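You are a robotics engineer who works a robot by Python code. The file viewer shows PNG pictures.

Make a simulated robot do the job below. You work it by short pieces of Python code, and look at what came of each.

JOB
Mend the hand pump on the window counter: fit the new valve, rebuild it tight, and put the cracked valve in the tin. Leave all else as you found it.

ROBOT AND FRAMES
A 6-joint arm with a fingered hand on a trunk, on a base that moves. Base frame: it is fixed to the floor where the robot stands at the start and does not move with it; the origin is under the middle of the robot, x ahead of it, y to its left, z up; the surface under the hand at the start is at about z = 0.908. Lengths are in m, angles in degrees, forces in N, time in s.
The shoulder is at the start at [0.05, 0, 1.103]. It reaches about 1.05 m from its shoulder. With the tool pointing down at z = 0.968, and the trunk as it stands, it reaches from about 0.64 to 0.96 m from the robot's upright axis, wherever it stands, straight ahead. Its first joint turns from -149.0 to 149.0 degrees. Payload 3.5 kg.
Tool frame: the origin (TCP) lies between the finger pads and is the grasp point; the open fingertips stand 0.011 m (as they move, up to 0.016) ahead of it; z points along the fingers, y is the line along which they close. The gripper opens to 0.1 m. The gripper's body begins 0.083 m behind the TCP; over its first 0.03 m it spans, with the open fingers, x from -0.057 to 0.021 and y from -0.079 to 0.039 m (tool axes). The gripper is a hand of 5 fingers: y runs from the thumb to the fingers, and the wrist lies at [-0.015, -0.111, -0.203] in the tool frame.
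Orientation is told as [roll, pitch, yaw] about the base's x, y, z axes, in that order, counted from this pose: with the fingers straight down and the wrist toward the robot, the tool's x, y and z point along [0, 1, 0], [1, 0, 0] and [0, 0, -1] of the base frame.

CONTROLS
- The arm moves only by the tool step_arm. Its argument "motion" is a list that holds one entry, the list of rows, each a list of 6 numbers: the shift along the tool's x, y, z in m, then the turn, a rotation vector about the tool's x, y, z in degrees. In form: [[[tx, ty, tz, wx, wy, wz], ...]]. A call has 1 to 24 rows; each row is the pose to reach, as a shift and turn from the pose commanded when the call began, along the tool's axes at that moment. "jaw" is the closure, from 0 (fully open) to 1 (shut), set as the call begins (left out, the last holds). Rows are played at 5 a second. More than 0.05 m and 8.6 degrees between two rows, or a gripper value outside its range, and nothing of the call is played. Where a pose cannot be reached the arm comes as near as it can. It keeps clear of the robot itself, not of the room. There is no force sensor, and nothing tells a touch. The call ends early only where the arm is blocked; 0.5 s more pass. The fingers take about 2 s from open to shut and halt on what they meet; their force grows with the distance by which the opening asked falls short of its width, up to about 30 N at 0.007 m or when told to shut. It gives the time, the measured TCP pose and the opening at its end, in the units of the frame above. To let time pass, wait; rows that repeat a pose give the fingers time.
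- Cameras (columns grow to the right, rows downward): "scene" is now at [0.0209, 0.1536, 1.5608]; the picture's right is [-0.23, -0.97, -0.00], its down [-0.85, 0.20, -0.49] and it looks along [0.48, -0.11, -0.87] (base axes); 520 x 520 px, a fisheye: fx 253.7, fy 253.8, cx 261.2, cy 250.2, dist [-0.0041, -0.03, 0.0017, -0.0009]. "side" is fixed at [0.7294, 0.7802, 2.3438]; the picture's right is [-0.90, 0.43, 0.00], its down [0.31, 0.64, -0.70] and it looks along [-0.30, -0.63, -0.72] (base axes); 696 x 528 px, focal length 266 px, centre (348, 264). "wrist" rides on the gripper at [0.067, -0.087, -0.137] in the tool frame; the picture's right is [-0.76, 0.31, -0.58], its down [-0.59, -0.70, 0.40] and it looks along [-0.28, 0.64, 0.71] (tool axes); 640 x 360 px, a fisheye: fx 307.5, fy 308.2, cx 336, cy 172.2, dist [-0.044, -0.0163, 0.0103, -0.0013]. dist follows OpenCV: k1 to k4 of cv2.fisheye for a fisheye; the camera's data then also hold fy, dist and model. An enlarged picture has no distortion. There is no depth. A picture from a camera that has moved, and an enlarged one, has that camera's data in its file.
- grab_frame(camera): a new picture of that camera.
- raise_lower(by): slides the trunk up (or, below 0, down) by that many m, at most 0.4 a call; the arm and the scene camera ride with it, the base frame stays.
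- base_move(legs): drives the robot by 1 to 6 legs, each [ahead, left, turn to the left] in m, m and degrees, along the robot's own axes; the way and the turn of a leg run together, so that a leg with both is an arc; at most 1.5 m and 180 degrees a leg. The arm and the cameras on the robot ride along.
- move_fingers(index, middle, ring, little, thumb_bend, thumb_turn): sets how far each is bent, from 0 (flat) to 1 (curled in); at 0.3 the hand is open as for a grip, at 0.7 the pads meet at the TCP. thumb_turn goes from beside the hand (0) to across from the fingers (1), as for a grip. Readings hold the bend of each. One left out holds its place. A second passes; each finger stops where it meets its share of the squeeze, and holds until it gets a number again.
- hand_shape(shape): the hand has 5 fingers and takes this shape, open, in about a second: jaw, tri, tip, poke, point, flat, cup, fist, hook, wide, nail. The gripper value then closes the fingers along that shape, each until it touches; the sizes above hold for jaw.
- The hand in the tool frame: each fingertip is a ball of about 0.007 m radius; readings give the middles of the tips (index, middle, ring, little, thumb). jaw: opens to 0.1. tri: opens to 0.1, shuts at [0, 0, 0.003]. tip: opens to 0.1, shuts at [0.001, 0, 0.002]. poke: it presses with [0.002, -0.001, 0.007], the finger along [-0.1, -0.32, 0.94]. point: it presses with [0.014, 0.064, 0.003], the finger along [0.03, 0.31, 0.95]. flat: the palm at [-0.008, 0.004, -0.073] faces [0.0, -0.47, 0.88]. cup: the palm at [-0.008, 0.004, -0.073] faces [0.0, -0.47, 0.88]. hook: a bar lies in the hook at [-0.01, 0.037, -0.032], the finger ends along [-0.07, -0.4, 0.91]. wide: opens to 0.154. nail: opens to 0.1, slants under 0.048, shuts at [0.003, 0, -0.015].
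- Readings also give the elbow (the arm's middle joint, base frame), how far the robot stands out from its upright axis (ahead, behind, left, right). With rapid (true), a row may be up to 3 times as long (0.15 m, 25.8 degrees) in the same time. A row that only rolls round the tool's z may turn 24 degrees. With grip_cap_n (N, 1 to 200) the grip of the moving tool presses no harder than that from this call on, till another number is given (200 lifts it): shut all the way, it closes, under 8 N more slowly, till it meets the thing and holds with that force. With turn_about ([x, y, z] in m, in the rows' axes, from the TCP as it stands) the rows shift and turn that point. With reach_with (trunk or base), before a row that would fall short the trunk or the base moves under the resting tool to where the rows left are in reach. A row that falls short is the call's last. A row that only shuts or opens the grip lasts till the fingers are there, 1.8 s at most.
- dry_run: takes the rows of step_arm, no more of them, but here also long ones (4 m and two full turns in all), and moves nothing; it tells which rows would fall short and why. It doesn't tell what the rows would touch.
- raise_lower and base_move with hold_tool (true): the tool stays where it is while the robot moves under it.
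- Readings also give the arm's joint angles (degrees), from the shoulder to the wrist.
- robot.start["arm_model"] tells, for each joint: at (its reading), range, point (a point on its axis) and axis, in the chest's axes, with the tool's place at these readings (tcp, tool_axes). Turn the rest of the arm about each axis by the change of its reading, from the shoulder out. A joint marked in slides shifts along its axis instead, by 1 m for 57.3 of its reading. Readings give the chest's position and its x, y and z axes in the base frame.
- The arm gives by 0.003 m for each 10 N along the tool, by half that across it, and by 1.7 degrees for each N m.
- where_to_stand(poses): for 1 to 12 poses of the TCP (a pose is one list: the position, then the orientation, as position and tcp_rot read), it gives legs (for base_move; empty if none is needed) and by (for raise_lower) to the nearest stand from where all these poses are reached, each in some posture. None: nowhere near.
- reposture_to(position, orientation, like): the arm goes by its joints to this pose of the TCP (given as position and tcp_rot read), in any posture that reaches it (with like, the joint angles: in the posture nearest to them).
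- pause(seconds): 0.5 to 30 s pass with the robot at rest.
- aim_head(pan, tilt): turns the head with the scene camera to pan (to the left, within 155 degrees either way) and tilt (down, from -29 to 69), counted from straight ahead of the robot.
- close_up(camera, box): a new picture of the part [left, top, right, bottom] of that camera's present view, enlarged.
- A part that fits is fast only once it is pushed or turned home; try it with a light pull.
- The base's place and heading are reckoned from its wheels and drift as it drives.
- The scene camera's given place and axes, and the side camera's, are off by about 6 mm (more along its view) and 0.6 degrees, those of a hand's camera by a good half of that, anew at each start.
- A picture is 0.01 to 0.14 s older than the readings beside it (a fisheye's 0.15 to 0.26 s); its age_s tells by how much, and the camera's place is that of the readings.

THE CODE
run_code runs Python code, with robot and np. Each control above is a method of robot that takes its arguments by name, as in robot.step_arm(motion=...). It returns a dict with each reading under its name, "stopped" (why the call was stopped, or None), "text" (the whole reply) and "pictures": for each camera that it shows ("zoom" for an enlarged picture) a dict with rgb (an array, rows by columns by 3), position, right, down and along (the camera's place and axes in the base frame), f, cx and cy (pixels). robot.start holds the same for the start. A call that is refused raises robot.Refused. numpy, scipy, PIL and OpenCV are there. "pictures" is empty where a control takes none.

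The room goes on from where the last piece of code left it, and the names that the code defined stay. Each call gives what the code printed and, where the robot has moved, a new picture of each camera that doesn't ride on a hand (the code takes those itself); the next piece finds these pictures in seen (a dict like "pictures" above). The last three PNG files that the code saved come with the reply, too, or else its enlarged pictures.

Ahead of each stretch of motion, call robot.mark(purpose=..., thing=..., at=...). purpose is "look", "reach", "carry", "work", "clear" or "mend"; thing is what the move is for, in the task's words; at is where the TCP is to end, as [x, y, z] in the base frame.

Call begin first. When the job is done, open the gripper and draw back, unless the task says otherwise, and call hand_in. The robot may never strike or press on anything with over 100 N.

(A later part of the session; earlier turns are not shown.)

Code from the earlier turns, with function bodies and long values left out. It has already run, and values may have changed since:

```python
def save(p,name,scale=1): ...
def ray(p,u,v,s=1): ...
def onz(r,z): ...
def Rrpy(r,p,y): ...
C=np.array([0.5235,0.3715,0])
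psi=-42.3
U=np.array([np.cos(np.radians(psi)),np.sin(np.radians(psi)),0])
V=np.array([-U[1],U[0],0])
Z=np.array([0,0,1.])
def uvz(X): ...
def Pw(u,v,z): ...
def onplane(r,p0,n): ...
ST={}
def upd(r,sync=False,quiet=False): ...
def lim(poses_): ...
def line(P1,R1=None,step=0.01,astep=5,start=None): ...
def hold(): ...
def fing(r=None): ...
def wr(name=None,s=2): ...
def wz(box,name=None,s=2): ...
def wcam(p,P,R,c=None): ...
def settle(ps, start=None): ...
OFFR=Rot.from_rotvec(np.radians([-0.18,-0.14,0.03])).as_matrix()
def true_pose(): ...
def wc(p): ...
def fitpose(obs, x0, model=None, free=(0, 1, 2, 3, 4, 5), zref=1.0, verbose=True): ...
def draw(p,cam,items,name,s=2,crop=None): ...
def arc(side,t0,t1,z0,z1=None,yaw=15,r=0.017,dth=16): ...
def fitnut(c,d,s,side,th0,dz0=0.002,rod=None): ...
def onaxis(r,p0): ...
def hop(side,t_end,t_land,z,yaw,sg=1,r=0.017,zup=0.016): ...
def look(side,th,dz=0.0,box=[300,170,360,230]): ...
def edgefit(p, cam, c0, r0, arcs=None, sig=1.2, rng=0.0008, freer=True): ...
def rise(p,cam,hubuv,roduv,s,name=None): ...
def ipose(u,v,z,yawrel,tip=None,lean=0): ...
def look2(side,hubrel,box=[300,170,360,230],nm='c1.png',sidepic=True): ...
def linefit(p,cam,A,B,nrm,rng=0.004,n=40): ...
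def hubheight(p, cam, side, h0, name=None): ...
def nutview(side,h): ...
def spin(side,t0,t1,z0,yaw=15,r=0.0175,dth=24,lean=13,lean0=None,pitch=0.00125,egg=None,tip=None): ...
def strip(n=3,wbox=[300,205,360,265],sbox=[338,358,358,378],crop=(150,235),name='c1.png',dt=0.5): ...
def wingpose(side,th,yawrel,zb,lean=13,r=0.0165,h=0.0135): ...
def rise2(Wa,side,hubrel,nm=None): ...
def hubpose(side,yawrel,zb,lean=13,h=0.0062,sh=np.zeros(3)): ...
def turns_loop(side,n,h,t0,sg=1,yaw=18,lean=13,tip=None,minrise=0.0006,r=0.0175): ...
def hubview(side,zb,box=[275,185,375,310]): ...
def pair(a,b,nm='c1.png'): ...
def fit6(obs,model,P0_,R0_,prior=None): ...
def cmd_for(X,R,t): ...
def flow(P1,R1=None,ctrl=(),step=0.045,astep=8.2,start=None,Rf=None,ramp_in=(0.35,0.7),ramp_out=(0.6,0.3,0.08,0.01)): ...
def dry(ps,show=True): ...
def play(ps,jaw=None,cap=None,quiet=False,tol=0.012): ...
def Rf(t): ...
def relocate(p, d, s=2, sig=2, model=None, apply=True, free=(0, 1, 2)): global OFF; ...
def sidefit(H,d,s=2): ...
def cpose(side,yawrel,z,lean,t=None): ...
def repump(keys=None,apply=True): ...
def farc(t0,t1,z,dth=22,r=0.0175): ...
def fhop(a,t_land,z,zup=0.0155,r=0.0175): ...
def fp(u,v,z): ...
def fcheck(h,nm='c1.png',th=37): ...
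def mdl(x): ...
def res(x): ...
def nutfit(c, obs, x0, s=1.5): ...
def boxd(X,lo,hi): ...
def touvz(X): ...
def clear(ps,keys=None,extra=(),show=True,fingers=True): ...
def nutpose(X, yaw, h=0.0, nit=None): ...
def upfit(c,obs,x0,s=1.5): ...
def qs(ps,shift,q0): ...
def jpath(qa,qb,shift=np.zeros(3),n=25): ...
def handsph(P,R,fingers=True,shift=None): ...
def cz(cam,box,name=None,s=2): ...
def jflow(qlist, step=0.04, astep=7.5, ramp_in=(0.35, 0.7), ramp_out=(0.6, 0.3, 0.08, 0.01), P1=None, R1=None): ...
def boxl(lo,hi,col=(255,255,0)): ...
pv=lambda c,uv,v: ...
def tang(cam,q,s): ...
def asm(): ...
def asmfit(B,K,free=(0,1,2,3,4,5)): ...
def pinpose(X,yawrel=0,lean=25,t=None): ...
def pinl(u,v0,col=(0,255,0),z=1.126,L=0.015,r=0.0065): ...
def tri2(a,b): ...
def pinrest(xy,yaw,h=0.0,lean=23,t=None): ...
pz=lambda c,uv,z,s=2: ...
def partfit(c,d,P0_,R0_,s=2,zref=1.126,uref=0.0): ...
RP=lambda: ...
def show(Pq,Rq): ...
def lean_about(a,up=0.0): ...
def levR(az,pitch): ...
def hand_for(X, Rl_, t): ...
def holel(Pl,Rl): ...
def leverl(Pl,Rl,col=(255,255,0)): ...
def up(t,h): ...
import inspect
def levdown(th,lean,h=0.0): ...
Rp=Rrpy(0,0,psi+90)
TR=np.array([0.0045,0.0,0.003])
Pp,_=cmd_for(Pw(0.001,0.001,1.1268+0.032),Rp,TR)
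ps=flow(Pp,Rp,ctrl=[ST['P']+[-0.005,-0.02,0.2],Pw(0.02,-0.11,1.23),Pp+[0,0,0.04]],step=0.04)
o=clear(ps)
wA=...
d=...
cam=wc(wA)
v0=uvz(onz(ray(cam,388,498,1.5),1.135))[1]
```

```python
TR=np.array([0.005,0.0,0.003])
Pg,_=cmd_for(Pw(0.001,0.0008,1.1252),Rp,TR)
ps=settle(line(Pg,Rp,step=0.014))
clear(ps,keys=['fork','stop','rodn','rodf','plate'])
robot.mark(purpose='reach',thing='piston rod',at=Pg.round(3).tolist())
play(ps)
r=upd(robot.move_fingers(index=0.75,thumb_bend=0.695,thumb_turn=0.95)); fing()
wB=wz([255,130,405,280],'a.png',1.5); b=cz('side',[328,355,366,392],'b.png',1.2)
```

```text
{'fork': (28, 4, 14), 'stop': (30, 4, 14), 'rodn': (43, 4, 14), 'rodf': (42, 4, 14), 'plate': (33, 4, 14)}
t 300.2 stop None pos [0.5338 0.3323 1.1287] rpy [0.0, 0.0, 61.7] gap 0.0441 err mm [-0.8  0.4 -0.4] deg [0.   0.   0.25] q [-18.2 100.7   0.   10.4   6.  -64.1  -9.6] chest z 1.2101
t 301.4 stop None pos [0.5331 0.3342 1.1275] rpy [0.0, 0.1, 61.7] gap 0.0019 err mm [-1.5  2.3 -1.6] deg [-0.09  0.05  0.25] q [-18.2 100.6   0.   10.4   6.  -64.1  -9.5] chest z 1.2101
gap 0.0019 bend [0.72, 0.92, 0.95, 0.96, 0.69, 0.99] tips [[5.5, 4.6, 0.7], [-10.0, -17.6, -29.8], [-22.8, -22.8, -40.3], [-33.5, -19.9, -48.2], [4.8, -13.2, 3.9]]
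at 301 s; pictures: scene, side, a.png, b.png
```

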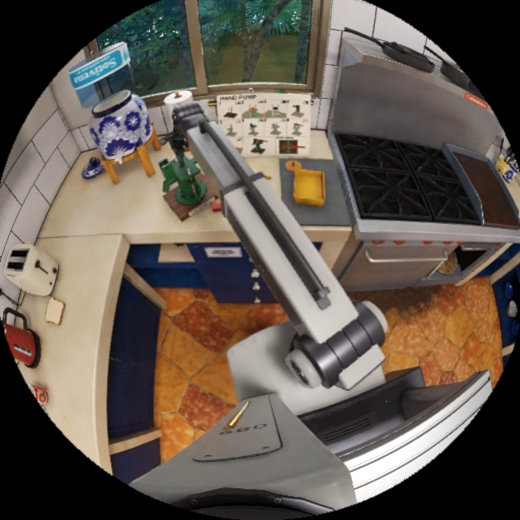

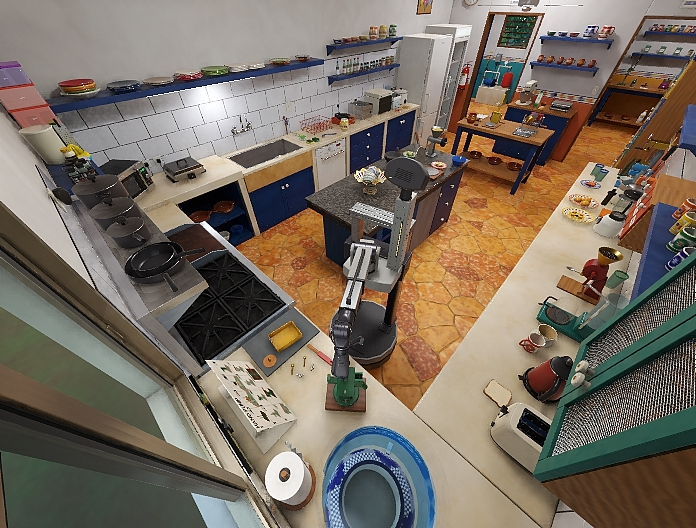

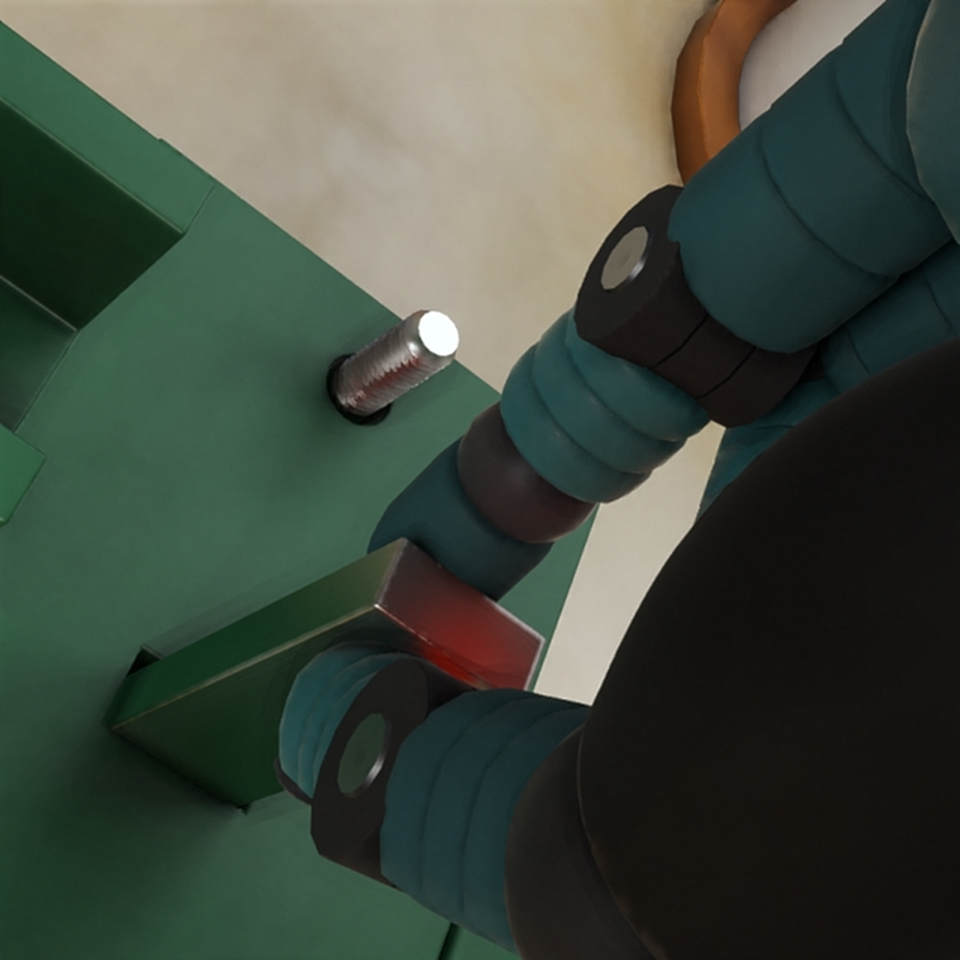

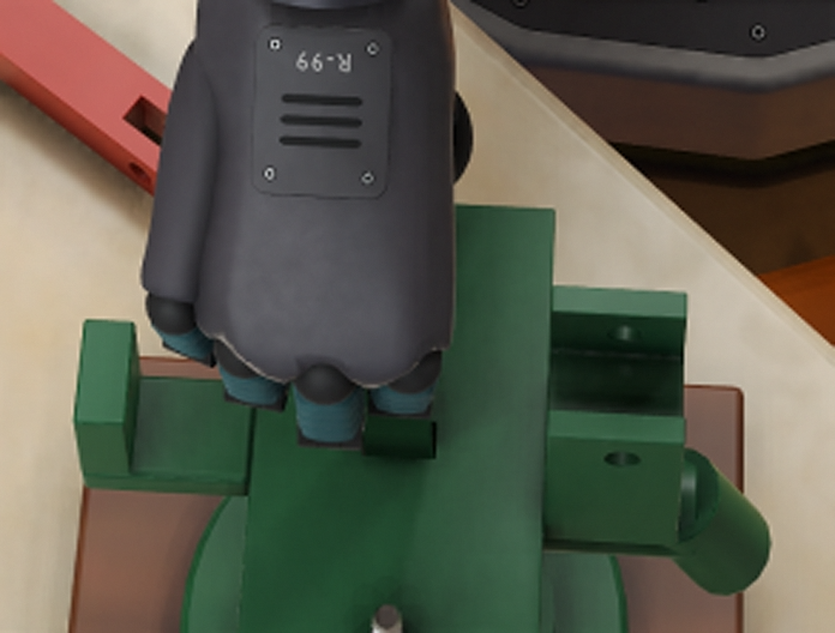

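```python
robot.mark(purpose='work',thing='piston with pump head',at=(ST['P']+[0,0,0.125]).round(3).tolist())
P0=ST['P'].copy()
ps=[(P0+V*0.003+Z*0.001,Rp),(P0+V*0.004+Z*0.005,Rp),(P0+V*0.004+Z*0.013,Rp),(P0+V*0.004+Z*0.024,Rp),(P0+V*0.004+Z*0.036,Rp),(P0+V*0.004+Z*0.044,Rp),(P0+V*0.004+Z*0.047,Rp),(P0+V*0.004+Z*0.0472,Rp)]
play(ps); fing()
wC=wz([215,130,405,320],'a.png',1.5); b=cz('scene',[150,120,240,225],'b.png',1.5)
```

```text
t 303.1 stop None pos [0.5353 0.3377 1.1757] rpy [-0.1, 0.1, 61.7] gap 0.0015 err mm [-1.2  2.3 -0.6] deg [-0.14 -0.04  0.25] q [-18.3 104.5   0.   11.2   5.7 -68.   -9.1] chest z 1.21
gap 0.0015 bend [0.72, 0.92, 0.95, 0.96, 0.69, 0.98] tips [[7.6, 2.7, 1.4], [-10.0, -17.6, -29.8], [-22.8, -22.8, -40.3], [-33.5, -19.9, -48.2], [7.3, -12.4, 4.2]]
at 303 s; pictures: scene, side, a.png, b.png
```

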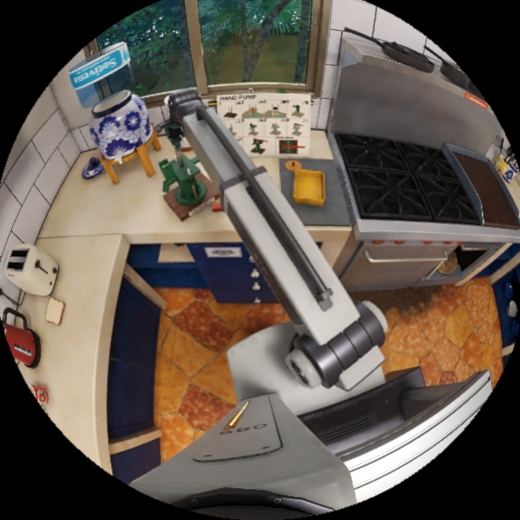

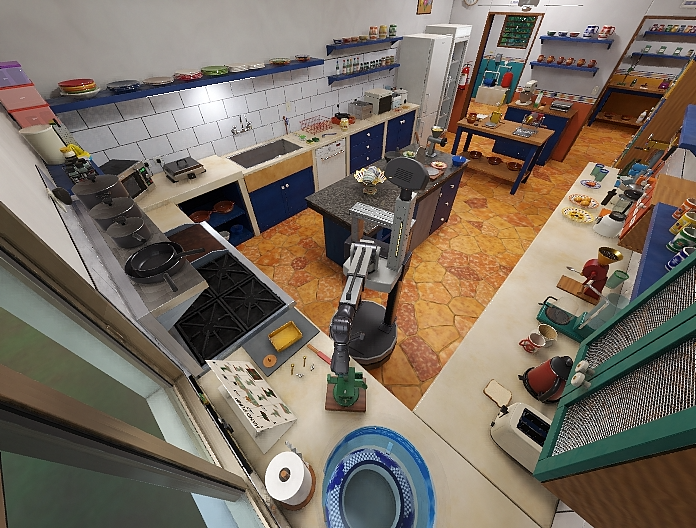

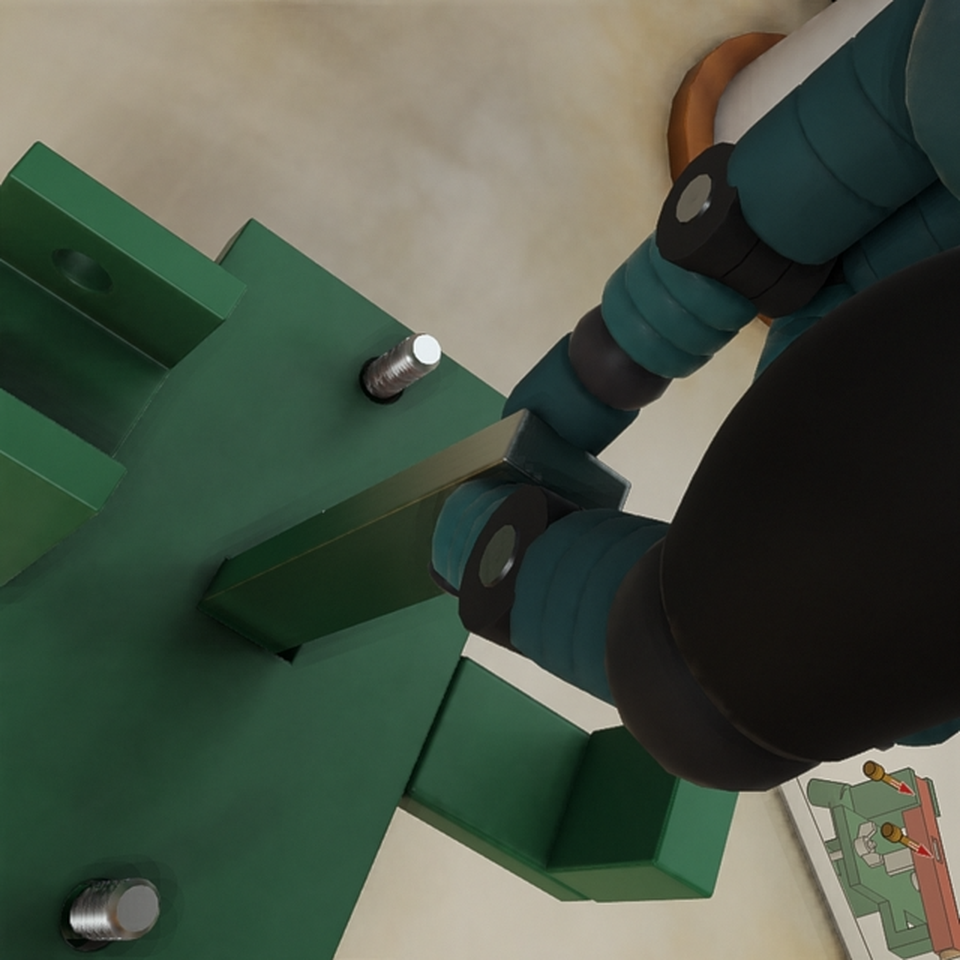

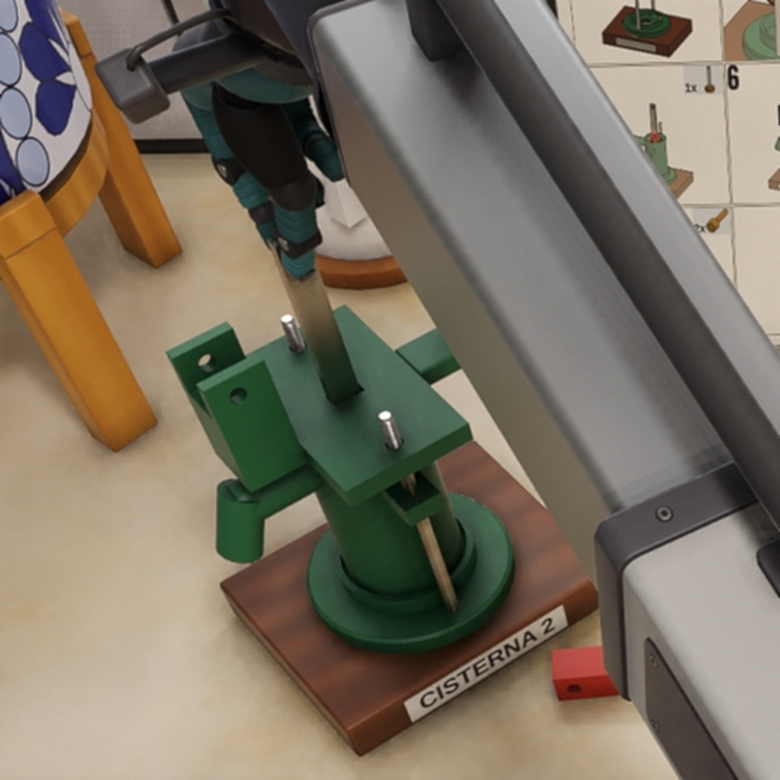

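```python
wC['T']=true_pose(); cam=wc(wC)
for uv in [(523,410),(505,459),(629,485)]: print((uvz(onz(ray(cam,*uv,1.5),1.182))*1000).round(1))
for uv in [(427,349),(135,905)]: print((uvz(onz(ray(cam,*uv,1.5),1.0984))*1000).round(1))
P1=ST['P']+U*0.002
ps=[(P1+Z*h,Rp) for h in (0.005,0.014,0.023,0.031,0.038,0.044,0.049,0.052,0.0525)]
play(ps); fing()
wD=wz([195,130,405,340],'a.png',1.5); b=cz('scene',[150,120,240,225],'b.png',1.5)
```

```text
[  -8.7    3.  1182. ]
[  -8.3   -4.1 1182. ]
[   8.8    3.  1182. ]
[   1.    53.9 1098.4]
[   0.3  -50.6 1098.4]
t 305.4 stop None pos [0.5366 0.335  1.2272] rpy [0.0, 0.0, 61.7] gap 0.0002 err mm [-1.6  0.5 -1.6] deg [0.   0.   0.25] q [-18.1 108.7   0.   12.    5.8 -72.2  -8.8] chest z 1.2101
gap 0.0002 bend [0.76, 0.92, 0.95, 0.96, 0.69, 0.98] tips [[6.3, -4.0, -2.7], [-10.0, -17.6, -29.8], [-22.8, -22.8, -40.3], [-33.5, -19.9, -48.2], [5.8, -13.8, 4.6]]
at 305 s; pictures: scene, side, a.png, b.png
```

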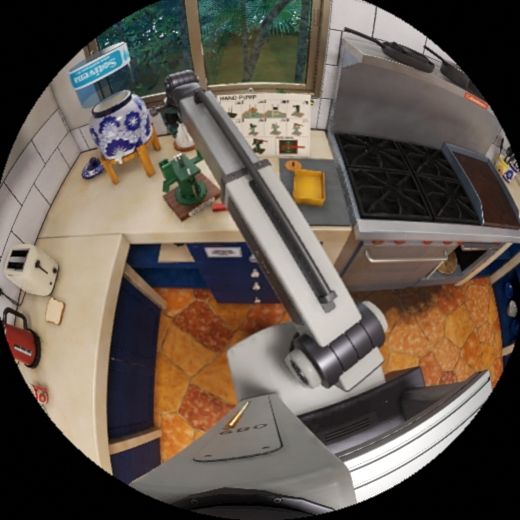

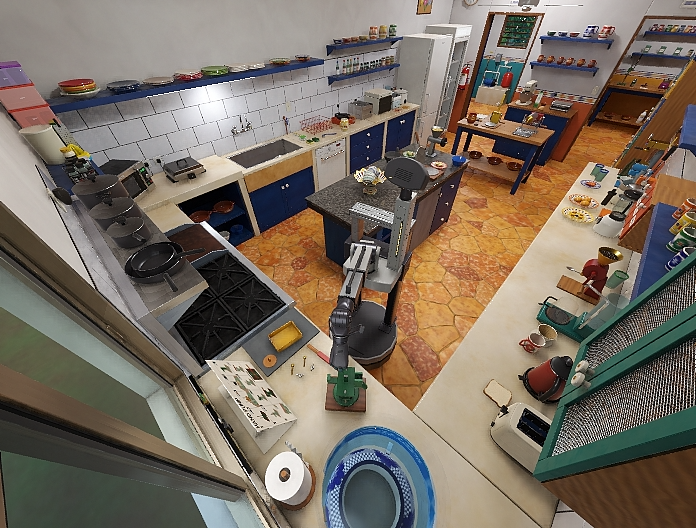

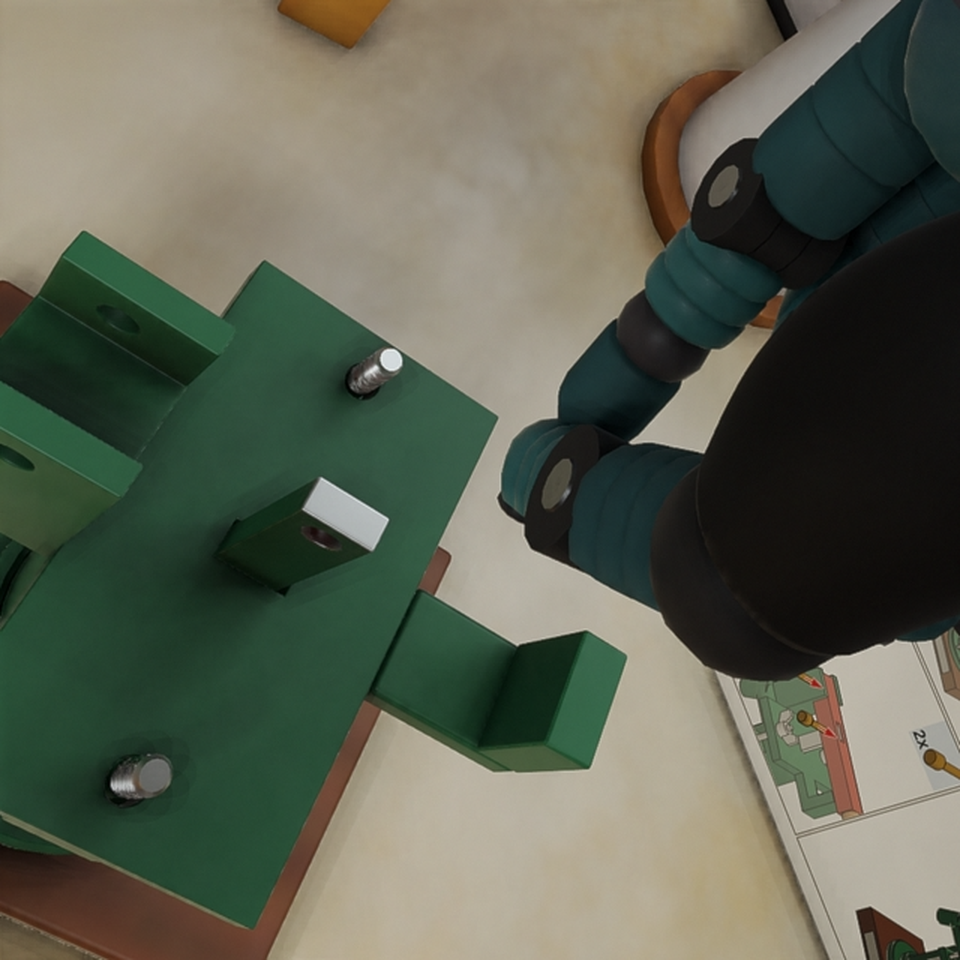

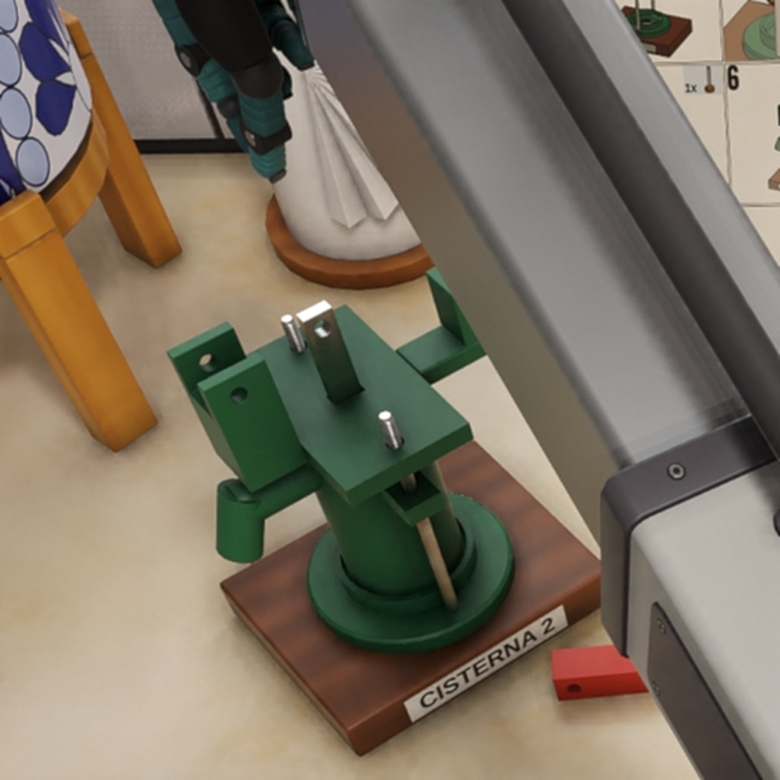

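```python
import linecache,re
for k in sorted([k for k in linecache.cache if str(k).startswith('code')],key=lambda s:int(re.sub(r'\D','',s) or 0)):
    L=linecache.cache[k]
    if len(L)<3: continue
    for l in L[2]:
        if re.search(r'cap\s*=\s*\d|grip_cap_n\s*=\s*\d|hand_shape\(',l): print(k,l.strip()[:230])
wD['T']=true_pose(); cam=wc(wD)
for nm,uv,z in [('rodf',(390,360),1.0984),('rodn',(155,775),1.0984),('pl_pf',(263,261),1.0798),('pl_hf',(498,418),1.0798),('pl_hn',(256,928),1.0798),('prod',(319,477),1.135),('prod',(302,510),1.135),('prod',(389,520),1.135),('prod',(372,552),1.135)]: print(nm,(uvz(onz(ray(cam,*uv,1.5),z))*1000).round(1))
```

```text
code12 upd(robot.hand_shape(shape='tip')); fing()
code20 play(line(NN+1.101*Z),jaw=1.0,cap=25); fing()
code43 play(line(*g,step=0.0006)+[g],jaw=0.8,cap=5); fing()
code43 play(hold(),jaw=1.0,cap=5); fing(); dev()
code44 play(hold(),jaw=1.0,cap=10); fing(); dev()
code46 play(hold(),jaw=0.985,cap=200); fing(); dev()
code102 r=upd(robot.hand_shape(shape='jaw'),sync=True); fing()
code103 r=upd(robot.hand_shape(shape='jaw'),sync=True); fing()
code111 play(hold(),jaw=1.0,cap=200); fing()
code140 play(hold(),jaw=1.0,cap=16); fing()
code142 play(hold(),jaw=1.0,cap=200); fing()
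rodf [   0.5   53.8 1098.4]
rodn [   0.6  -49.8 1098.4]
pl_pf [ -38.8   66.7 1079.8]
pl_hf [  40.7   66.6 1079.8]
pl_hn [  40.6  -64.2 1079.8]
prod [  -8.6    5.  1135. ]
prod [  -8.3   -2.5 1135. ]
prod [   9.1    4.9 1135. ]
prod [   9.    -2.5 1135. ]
at 305 s; pictures: none, as the robot has not moved
```

```python
TJ=np.array([-0.001,0.0,0.003])
Pp,_=cmd_for(Pw(0.0,0.0,1.1252+0.028),Rp,TJ)
Pg,_=cmd_for(Pw(0.0,0.0,1.1252),Rp,TJ)
robot.mark(purpose='mend',thing='piston rod',at=Pg.round(3).tolist())
ps=flow(Pp,Rp,step=0.014)
print(len(ps)); play(ps,jaw=0.62); fing()
wA=wz([215,130,405,320],'a.png',1.5)
```

```text
10
t 307.6 stop None pos [0.5275 0.3336 1.1567] rpy [0.0, 0.0, 61.7] gap 0.0381 err mm [-0.5 -0.9 -0.4] deg [0.   0.   0.25] q [-18.8 103.1   0.   10.5   5.5 -66.5  -8.7] chest z 1.2101
gap 0.0381 bend [0.55, 0.55, 0.55, 0.55, 0.55, 1.0] tips [[5.6, 26.1, 4.0], [-10.3, 26.8, 4.2], [-27.0, 26.6, 0.4], [-41.9, 28.1, -11.1], [0.2, -27.5, 2.9]]
at 308 s; pictures: scene, side, a.png
```

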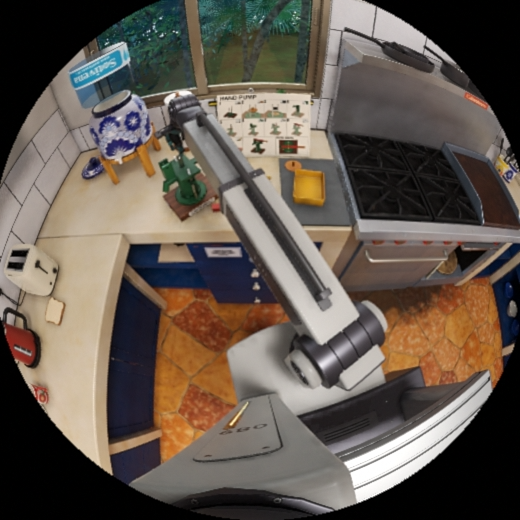

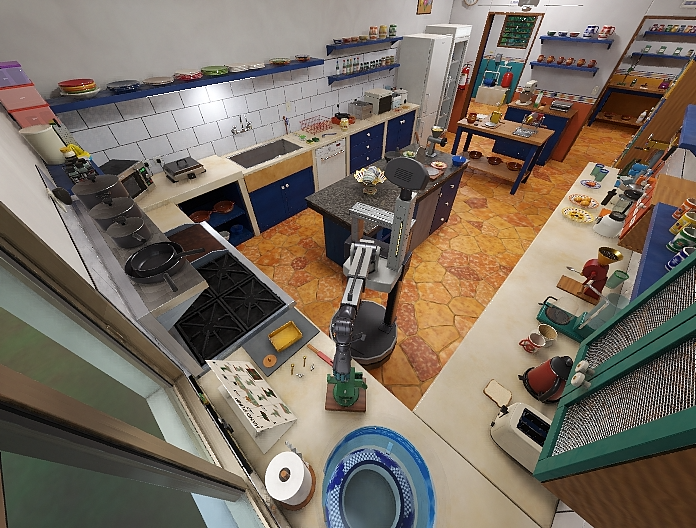

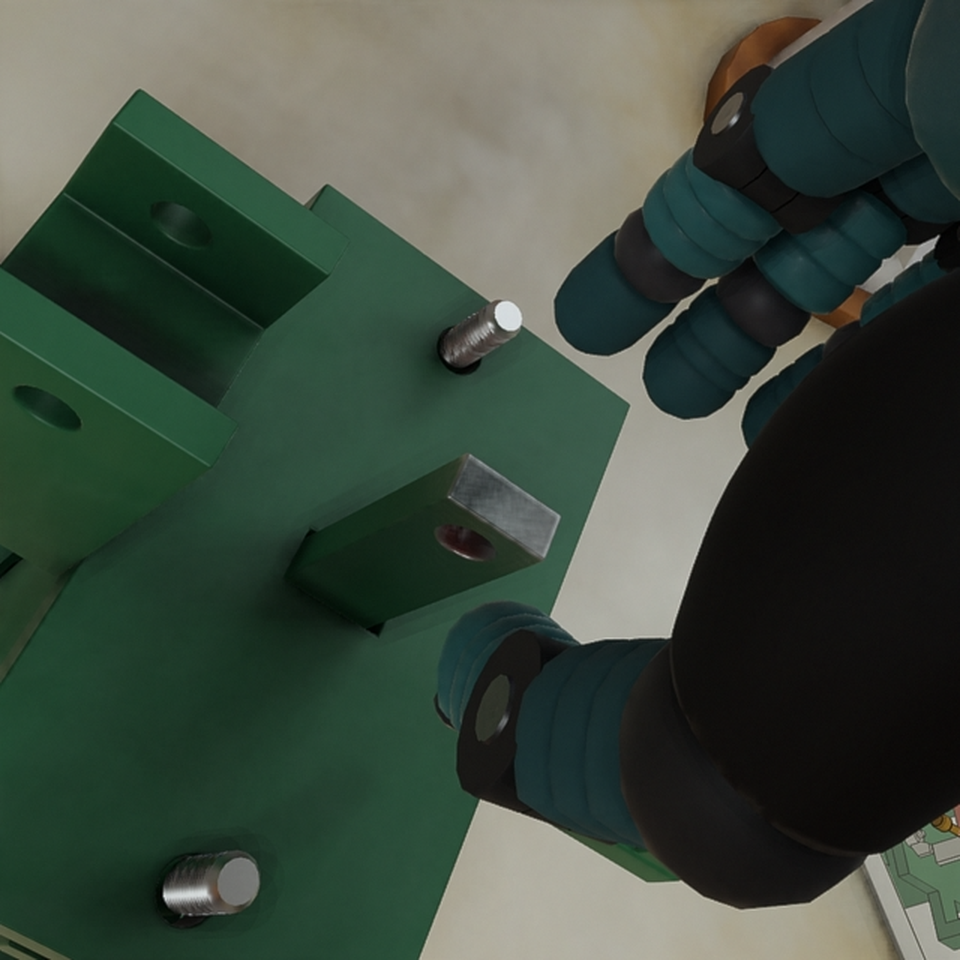

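```python
d={'rodf':(508,316),'rodn':(238,880),'pl_pf':(327,184),'pl_hf':(630,405),'fk_pf':(139,89),'fk_pfi':(112,122),'fk_hf':(349,239),'fk_hfi':(329,276),'fk_hni':(235,424),'fk_hn':(211,466)}
relocate(wA,d,s=1.5); cam=wc(wA)
Q=np.array([uvz(onz(ray(cam,*uv,1.5),1.135)) for uv in [(468,453),(447,495),(562,517),(543,560)]]); print((Q*1000).round(1)); rc=Q.mean(0)
H=uvz(onplane(ray(cam,465,541,1.5),Pw(0,Q[[1,3],1].mean(),1.12),V)); print(H)
Pg,_=cmd_for(Pw(rc[0],rc[1],H[2]),Rp,TJ); print(Pg-ST['P'])
if np.linalg.norm((Pg-ST['P'])[:2])<0.004:
    play(settle(line(Pg,Rp,step=0.014)))
    play(hold(),jaw=1.0,cap=200); fing()
    wB=wz([255,130,405,280],'a.png',1.5)
```

```text
pose [  0.5293   0.3389  -0.0001   0.       0.     -28.5496] rms 1.25 max 3.2
seen shift u,v,z mm [-0.8  0.8 -0.1]
OFF [ 0.0011  0.0027 -0.0009]
[[  -8.9    3.6 1135. ]
 [  -9.1   -3.6 1135. ]
 [   8.7    3.7 1135. ]
 [   8.4   -3.8 1135. ]]
[-0.0004 -0.0037  1.1263]
[-0.0006  0.0012 -0.027 ]
t 308.6 stop None pos [0.5269 0.3355 1.1301] rpy [0.0, 0.0, 61.7] gap 0.0381 err mm [-0.6 -0.2 -0.1] deg [0.   0.   0.25] q [-18.9 100.8   0.   10.3   5.5 -64.2  -8.8] chest z 1.2101
t 310.7 stop None pos [0.5265 0.3359 1.129 ] rpy [0.0, 0.0, 61.7] gap 0.0063 err mm [-1.   0.2 -1.2] deg [0.   0.   0.25] q [-18.8 100.8   0.   10.3   5.6 -64.2  -8.9] chest z 1.2101
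gap 0.0063 bend [0.68, 0.67, 0.71, 0.72, 0.68, 1.0] tips [[6.4, 10.0, 2.6], [-10.4, 11.5, 4.0], [-26.5, 5.0, -0.6], [-43.6, 6.1, -11.8], [-0.3, -11.1, 2.6]]
at 311 s; pictures: scene, side, a.png
```

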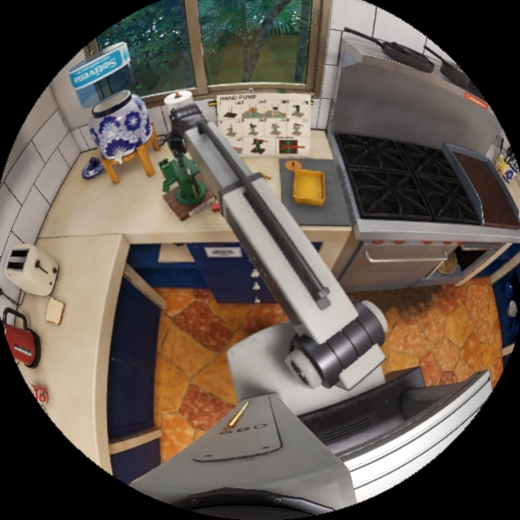

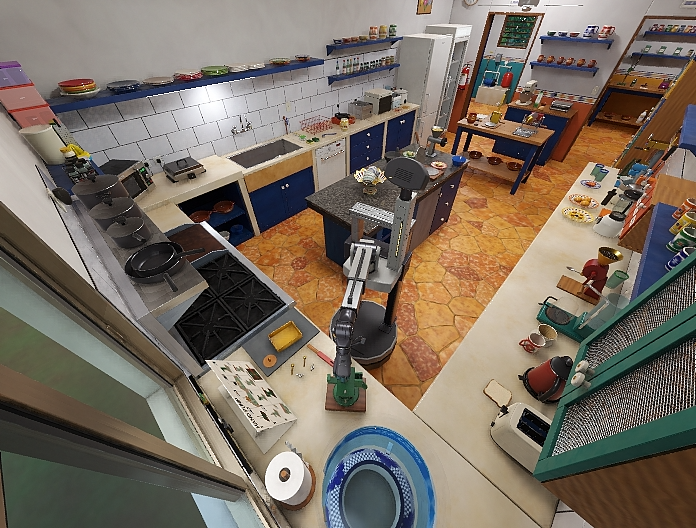

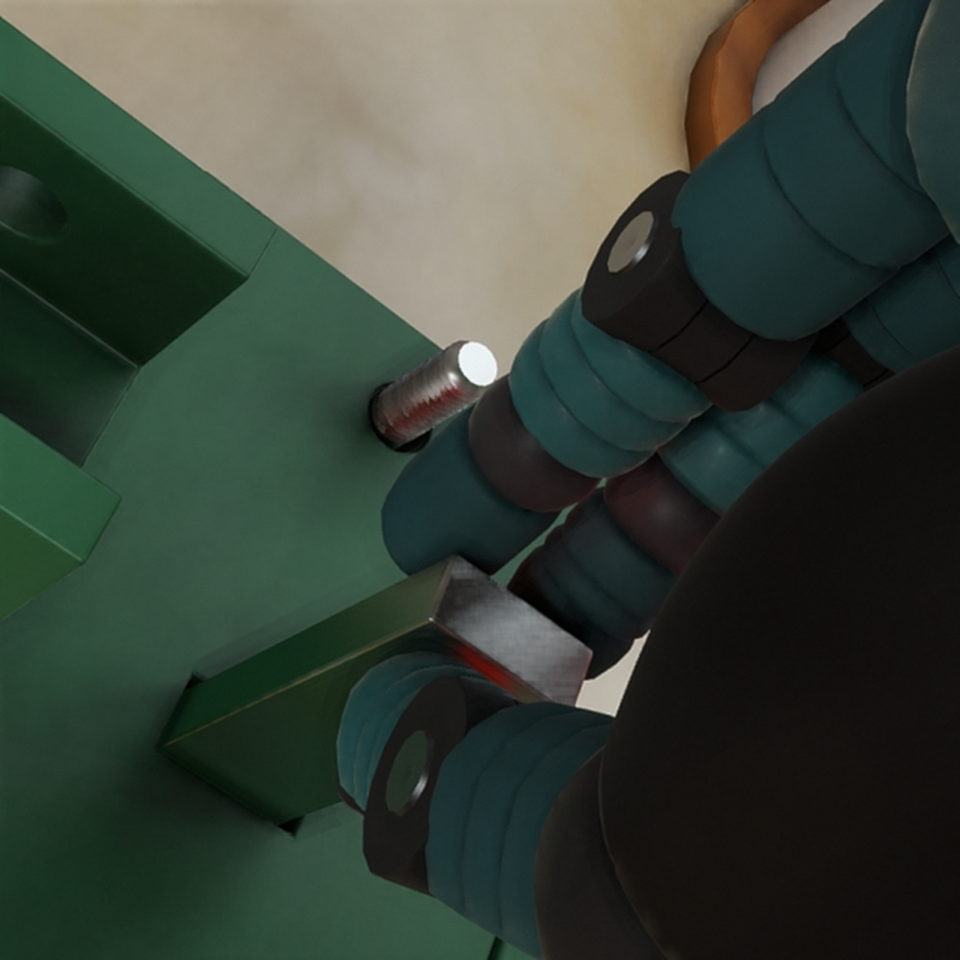

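```python
P0=ST['P'].copy()
robot.mark(purpose='work',thing='piston with pump head',at=(P0+[0,0,0.125]).round(3).tolist())
play([(P0+Z*h,Rp) for h in (0.002,0.008,0.018,0.03,0.042,0.053,0.061,0.0645,0.065)]); fing()
wC=wz([195,130,405,340],'a.png',1.5); wC['T']=true_pose(); sC=cz('scene',[150,120,240,225],'b.png',1.5)
```

```text
t 313.0 stop None pos [0.5264 0.3367 1.1951] rpy [0.0, 0.0, 61.7] gap 0.0002 err mm [-1.1  1.  -0.1] deg [0.   0.   0.25] q [-18.8 106.2   0.   11.2   5.3 -69.5  -8.3] chest z 1.2102
gap 0.0002 bend [0.69, 0.71, 0.71, 0.71, 0.76, 1.0] tips [[7.6, 8.5, 1.5], [-7.4, 4.8, 4.1], [-27.0, 3.0, -0.2], [-41.6, 6.2, -12.3], [0.3, 3.3, -0.9]]
at 313 s; pictures: scene, side, a.png, b.png
```

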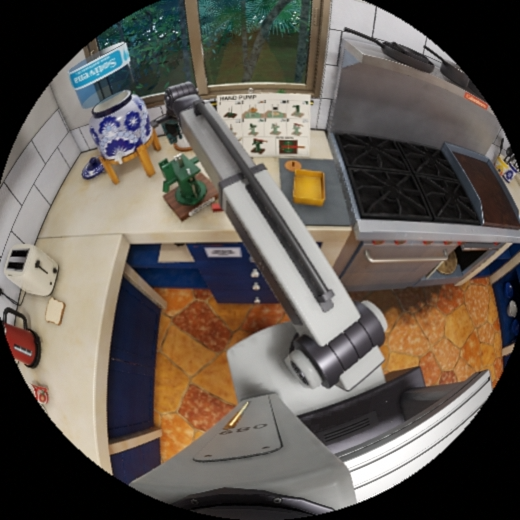

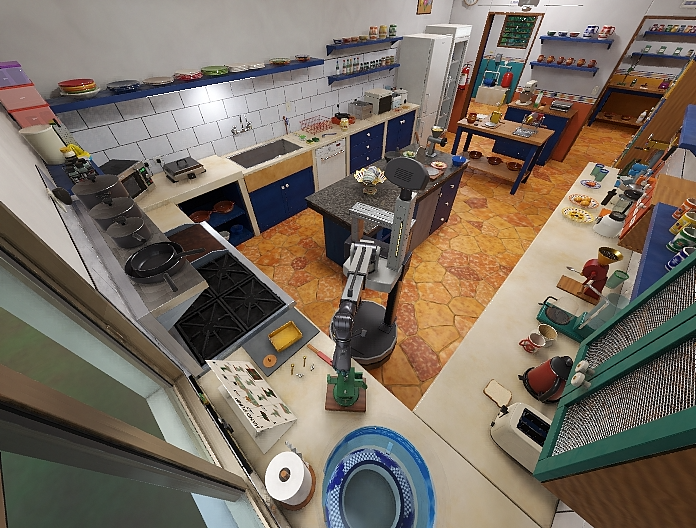

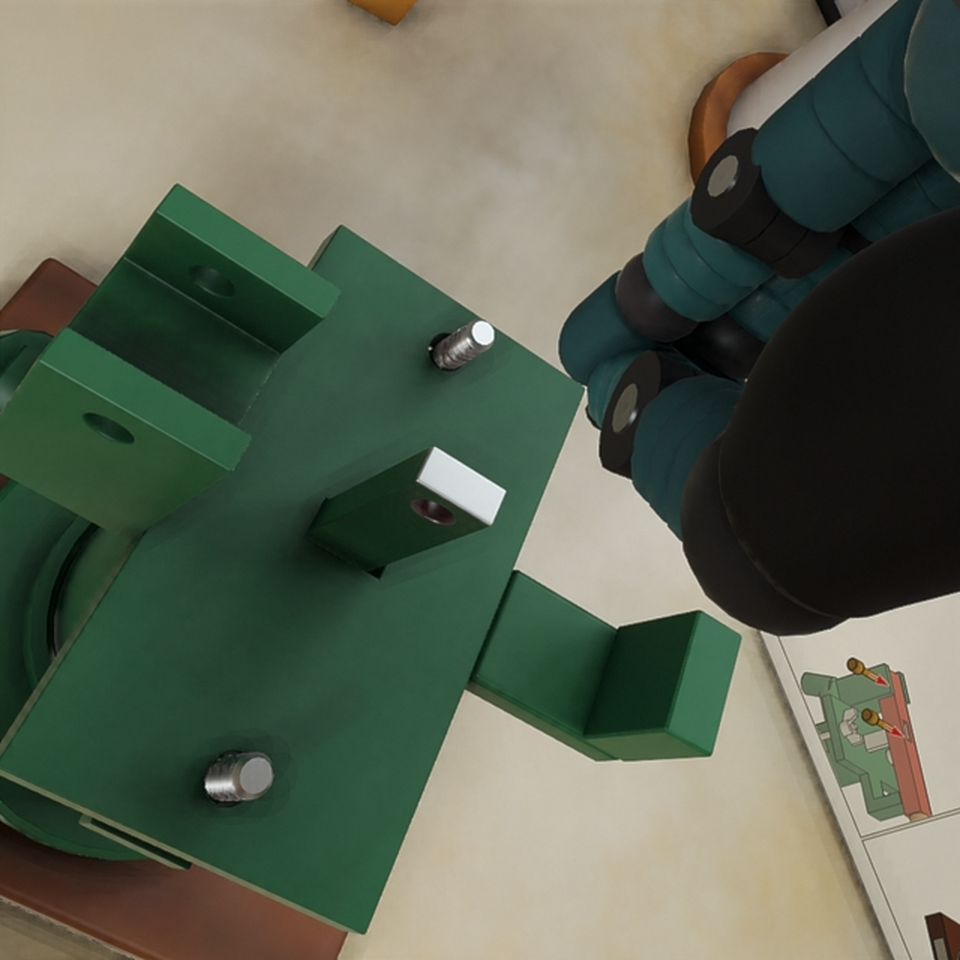

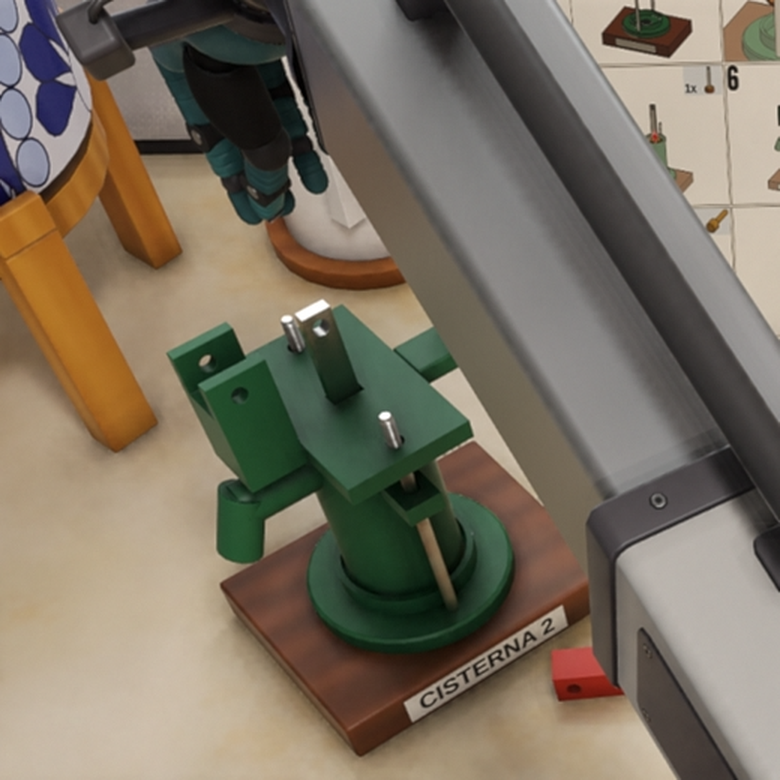

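```python
def zfit(p,T,d,s=1.5):
    q=dict(p); q['T']=T
    x=fitpose([(wc(q),d,s,2)],[C[0],C[1],0,0,0,psi],free=(0,1,2,5),verbose=False); sh=np.array([x[0]-C[0],x[1]-C[1],x[2]])
    return (np.array([sh@U,sh@V,sh[2]])*1000).round(1),round(x[5]-psi,2)
T1=(Pw(0.001,0.0008,1.1252)-OFFR@Rp@TR+V*0.004+Z*0.0472,OFFR@Rp)
print('piston held',zfit(wA,T1,{'rodf':(427,349),'rodn':(135,905),'pl_pf':(251,218),'fk_pf':(38,141),'fk_pfi':(9,178),'fk_hf':(246,286),'fk_hfi':(227,322),'fk_hni':(126,470),'fk_hn':(97,512)}))
print('empty high',zfit(wD,wD['T'],{'rodf':(390,360),'rodn':(155,775),'pl_pf':(263,261),'pl_hf':(498,418),'pl_hn':(256,928),'fk_pf':(83,231),'fk_pfi':(63,256),'fk_hf':(235,329),'fk_hfi':(220,354),'fk_hni':(143,465),'fk_hn':(122,495)}))
print('empty low',zfit(wA,wA['T'],{'rodf':(508,316),'rodn':(238,880),'pl_pf':(327,184),'fk_pf':(139,89),'fk_pfi':(112,122),'fk_hf':(349,239),'fk_hfi':(329,276),'fk_hni':(235,424),'fk_hn':(211,466)}))
print('now',zfit(wC,wC['T'],{'pl_pf':(340,225),'pl_hf':(584,388),'pl_hn':(363,934),'fk_pf':(177,183),'fk_pfi':(156,210),'fk_hf':(340,292),'fk_hfi':(325,319),'fk_hni':(251,437),'fk_hn':(233,470),'fk_pni':(65,327),'fk_pn':(41,359)}))
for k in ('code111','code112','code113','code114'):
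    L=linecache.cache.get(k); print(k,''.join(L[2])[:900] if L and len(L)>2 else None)
```

```text
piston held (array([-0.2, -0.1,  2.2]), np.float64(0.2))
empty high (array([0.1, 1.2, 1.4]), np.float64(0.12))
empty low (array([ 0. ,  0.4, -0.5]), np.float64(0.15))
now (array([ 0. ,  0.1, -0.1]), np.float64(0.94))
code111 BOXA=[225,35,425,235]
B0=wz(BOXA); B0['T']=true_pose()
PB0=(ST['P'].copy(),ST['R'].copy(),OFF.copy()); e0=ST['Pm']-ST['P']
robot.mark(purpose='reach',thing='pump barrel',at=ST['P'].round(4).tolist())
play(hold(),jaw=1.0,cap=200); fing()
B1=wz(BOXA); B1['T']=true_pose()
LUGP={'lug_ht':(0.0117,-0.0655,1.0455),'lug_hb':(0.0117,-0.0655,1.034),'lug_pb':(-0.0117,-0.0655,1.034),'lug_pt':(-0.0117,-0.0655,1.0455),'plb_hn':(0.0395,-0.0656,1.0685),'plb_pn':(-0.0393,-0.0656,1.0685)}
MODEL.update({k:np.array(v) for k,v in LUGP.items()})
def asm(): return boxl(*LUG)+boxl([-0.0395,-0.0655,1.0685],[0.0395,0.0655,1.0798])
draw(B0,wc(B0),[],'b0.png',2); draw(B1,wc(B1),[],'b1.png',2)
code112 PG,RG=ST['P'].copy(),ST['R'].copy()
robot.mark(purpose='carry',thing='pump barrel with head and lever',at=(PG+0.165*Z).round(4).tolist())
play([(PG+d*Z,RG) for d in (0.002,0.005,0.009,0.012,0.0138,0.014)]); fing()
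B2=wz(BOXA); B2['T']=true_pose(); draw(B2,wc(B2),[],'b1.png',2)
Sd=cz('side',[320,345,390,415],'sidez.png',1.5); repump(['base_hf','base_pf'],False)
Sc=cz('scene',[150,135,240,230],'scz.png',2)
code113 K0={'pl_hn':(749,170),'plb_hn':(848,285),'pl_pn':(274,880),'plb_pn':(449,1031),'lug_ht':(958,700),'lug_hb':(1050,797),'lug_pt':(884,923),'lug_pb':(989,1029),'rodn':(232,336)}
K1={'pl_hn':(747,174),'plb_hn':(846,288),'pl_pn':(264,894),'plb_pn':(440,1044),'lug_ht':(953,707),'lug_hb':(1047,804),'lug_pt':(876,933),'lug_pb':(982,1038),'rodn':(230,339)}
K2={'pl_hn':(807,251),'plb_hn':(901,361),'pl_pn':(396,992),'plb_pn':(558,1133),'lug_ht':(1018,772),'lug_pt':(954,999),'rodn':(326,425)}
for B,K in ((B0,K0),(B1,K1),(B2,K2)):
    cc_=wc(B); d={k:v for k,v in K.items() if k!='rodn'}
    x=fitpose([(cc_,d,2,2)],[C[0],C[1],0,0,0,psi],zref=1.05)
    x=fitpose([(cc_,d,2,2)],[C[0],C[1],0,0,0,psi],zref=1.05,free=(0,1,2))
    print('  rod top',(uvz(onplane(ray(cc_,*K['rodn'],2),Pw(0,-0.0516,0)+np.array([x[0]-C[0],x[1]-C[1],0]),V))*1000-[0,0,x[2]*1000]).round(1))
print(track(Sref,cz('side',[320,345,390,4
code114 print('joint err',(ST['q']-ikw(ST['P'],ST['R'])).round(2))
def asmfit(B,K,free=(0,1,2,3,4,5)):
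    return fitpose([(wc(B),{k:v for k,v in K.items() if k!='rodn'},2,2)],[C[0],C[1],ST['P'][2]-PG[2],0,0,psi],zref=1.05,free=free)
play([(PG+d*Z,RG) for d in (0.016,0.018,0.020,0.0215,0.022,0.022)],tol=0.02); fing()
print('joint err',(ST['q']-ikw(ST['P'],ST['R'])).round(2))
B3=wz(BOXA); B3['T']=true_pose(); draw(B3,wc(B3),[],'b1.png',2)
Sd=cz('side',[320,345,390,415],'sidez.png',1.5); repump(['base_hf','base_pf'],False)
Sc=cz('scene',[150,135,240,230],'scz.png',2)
at 313 s; pictures: none, as the robot has not moved
```

```python
p0=dict(robot.start['pictures']['wrist']); save(p0,'a.png',2.0)
print(robot.start['fingertips'],robot.start['bend'])
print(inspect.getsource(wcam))
def tcam(p): return wcam(p,np.zeros(3),np.eye(3)) if 'tool' in p else None
cam=wcam(wA,np.zeros(3),np.eye(3))
for nm,uv in [('tip',(600,305)),('dip',(662,258)),('pip',(745,150))]: print(nm,(onplane(ray(cam,*uv,1.5),np.array([0.006,0,0]),np.array([1.,0,0]))*1000).round(1))
for nm,uv in [('ttip',(490,660)),('tip disc',(493,708))]: print(nm,(onplane(ray(cam,*uv,1.5),np.array([0.0 if nm=='ttip' else 0.01,0,0]),np.array([1.,0,0]))*1000).round(1))
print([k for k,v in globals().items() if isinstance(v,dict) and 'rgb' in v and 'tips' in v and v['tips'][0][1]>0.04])
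```

```text
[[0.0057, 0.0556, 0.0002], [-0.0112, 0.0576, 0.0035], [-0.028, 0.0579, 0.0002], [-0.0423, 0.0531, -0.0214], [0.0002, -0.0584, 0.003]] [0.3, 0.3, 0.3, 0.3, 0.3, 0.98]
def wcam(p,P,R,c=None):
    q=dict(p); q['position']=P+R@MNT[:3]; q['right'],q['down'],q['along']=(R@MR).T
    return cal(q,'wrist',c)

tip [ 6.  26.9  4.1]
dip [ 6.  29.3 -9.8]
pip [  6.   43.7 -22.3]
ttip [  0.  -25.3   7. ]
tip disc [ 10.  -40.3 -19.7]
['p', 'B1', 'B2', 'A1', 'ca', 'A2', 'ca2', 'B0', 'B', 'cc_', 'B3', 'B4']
at 313 s; pictures: a.png
```

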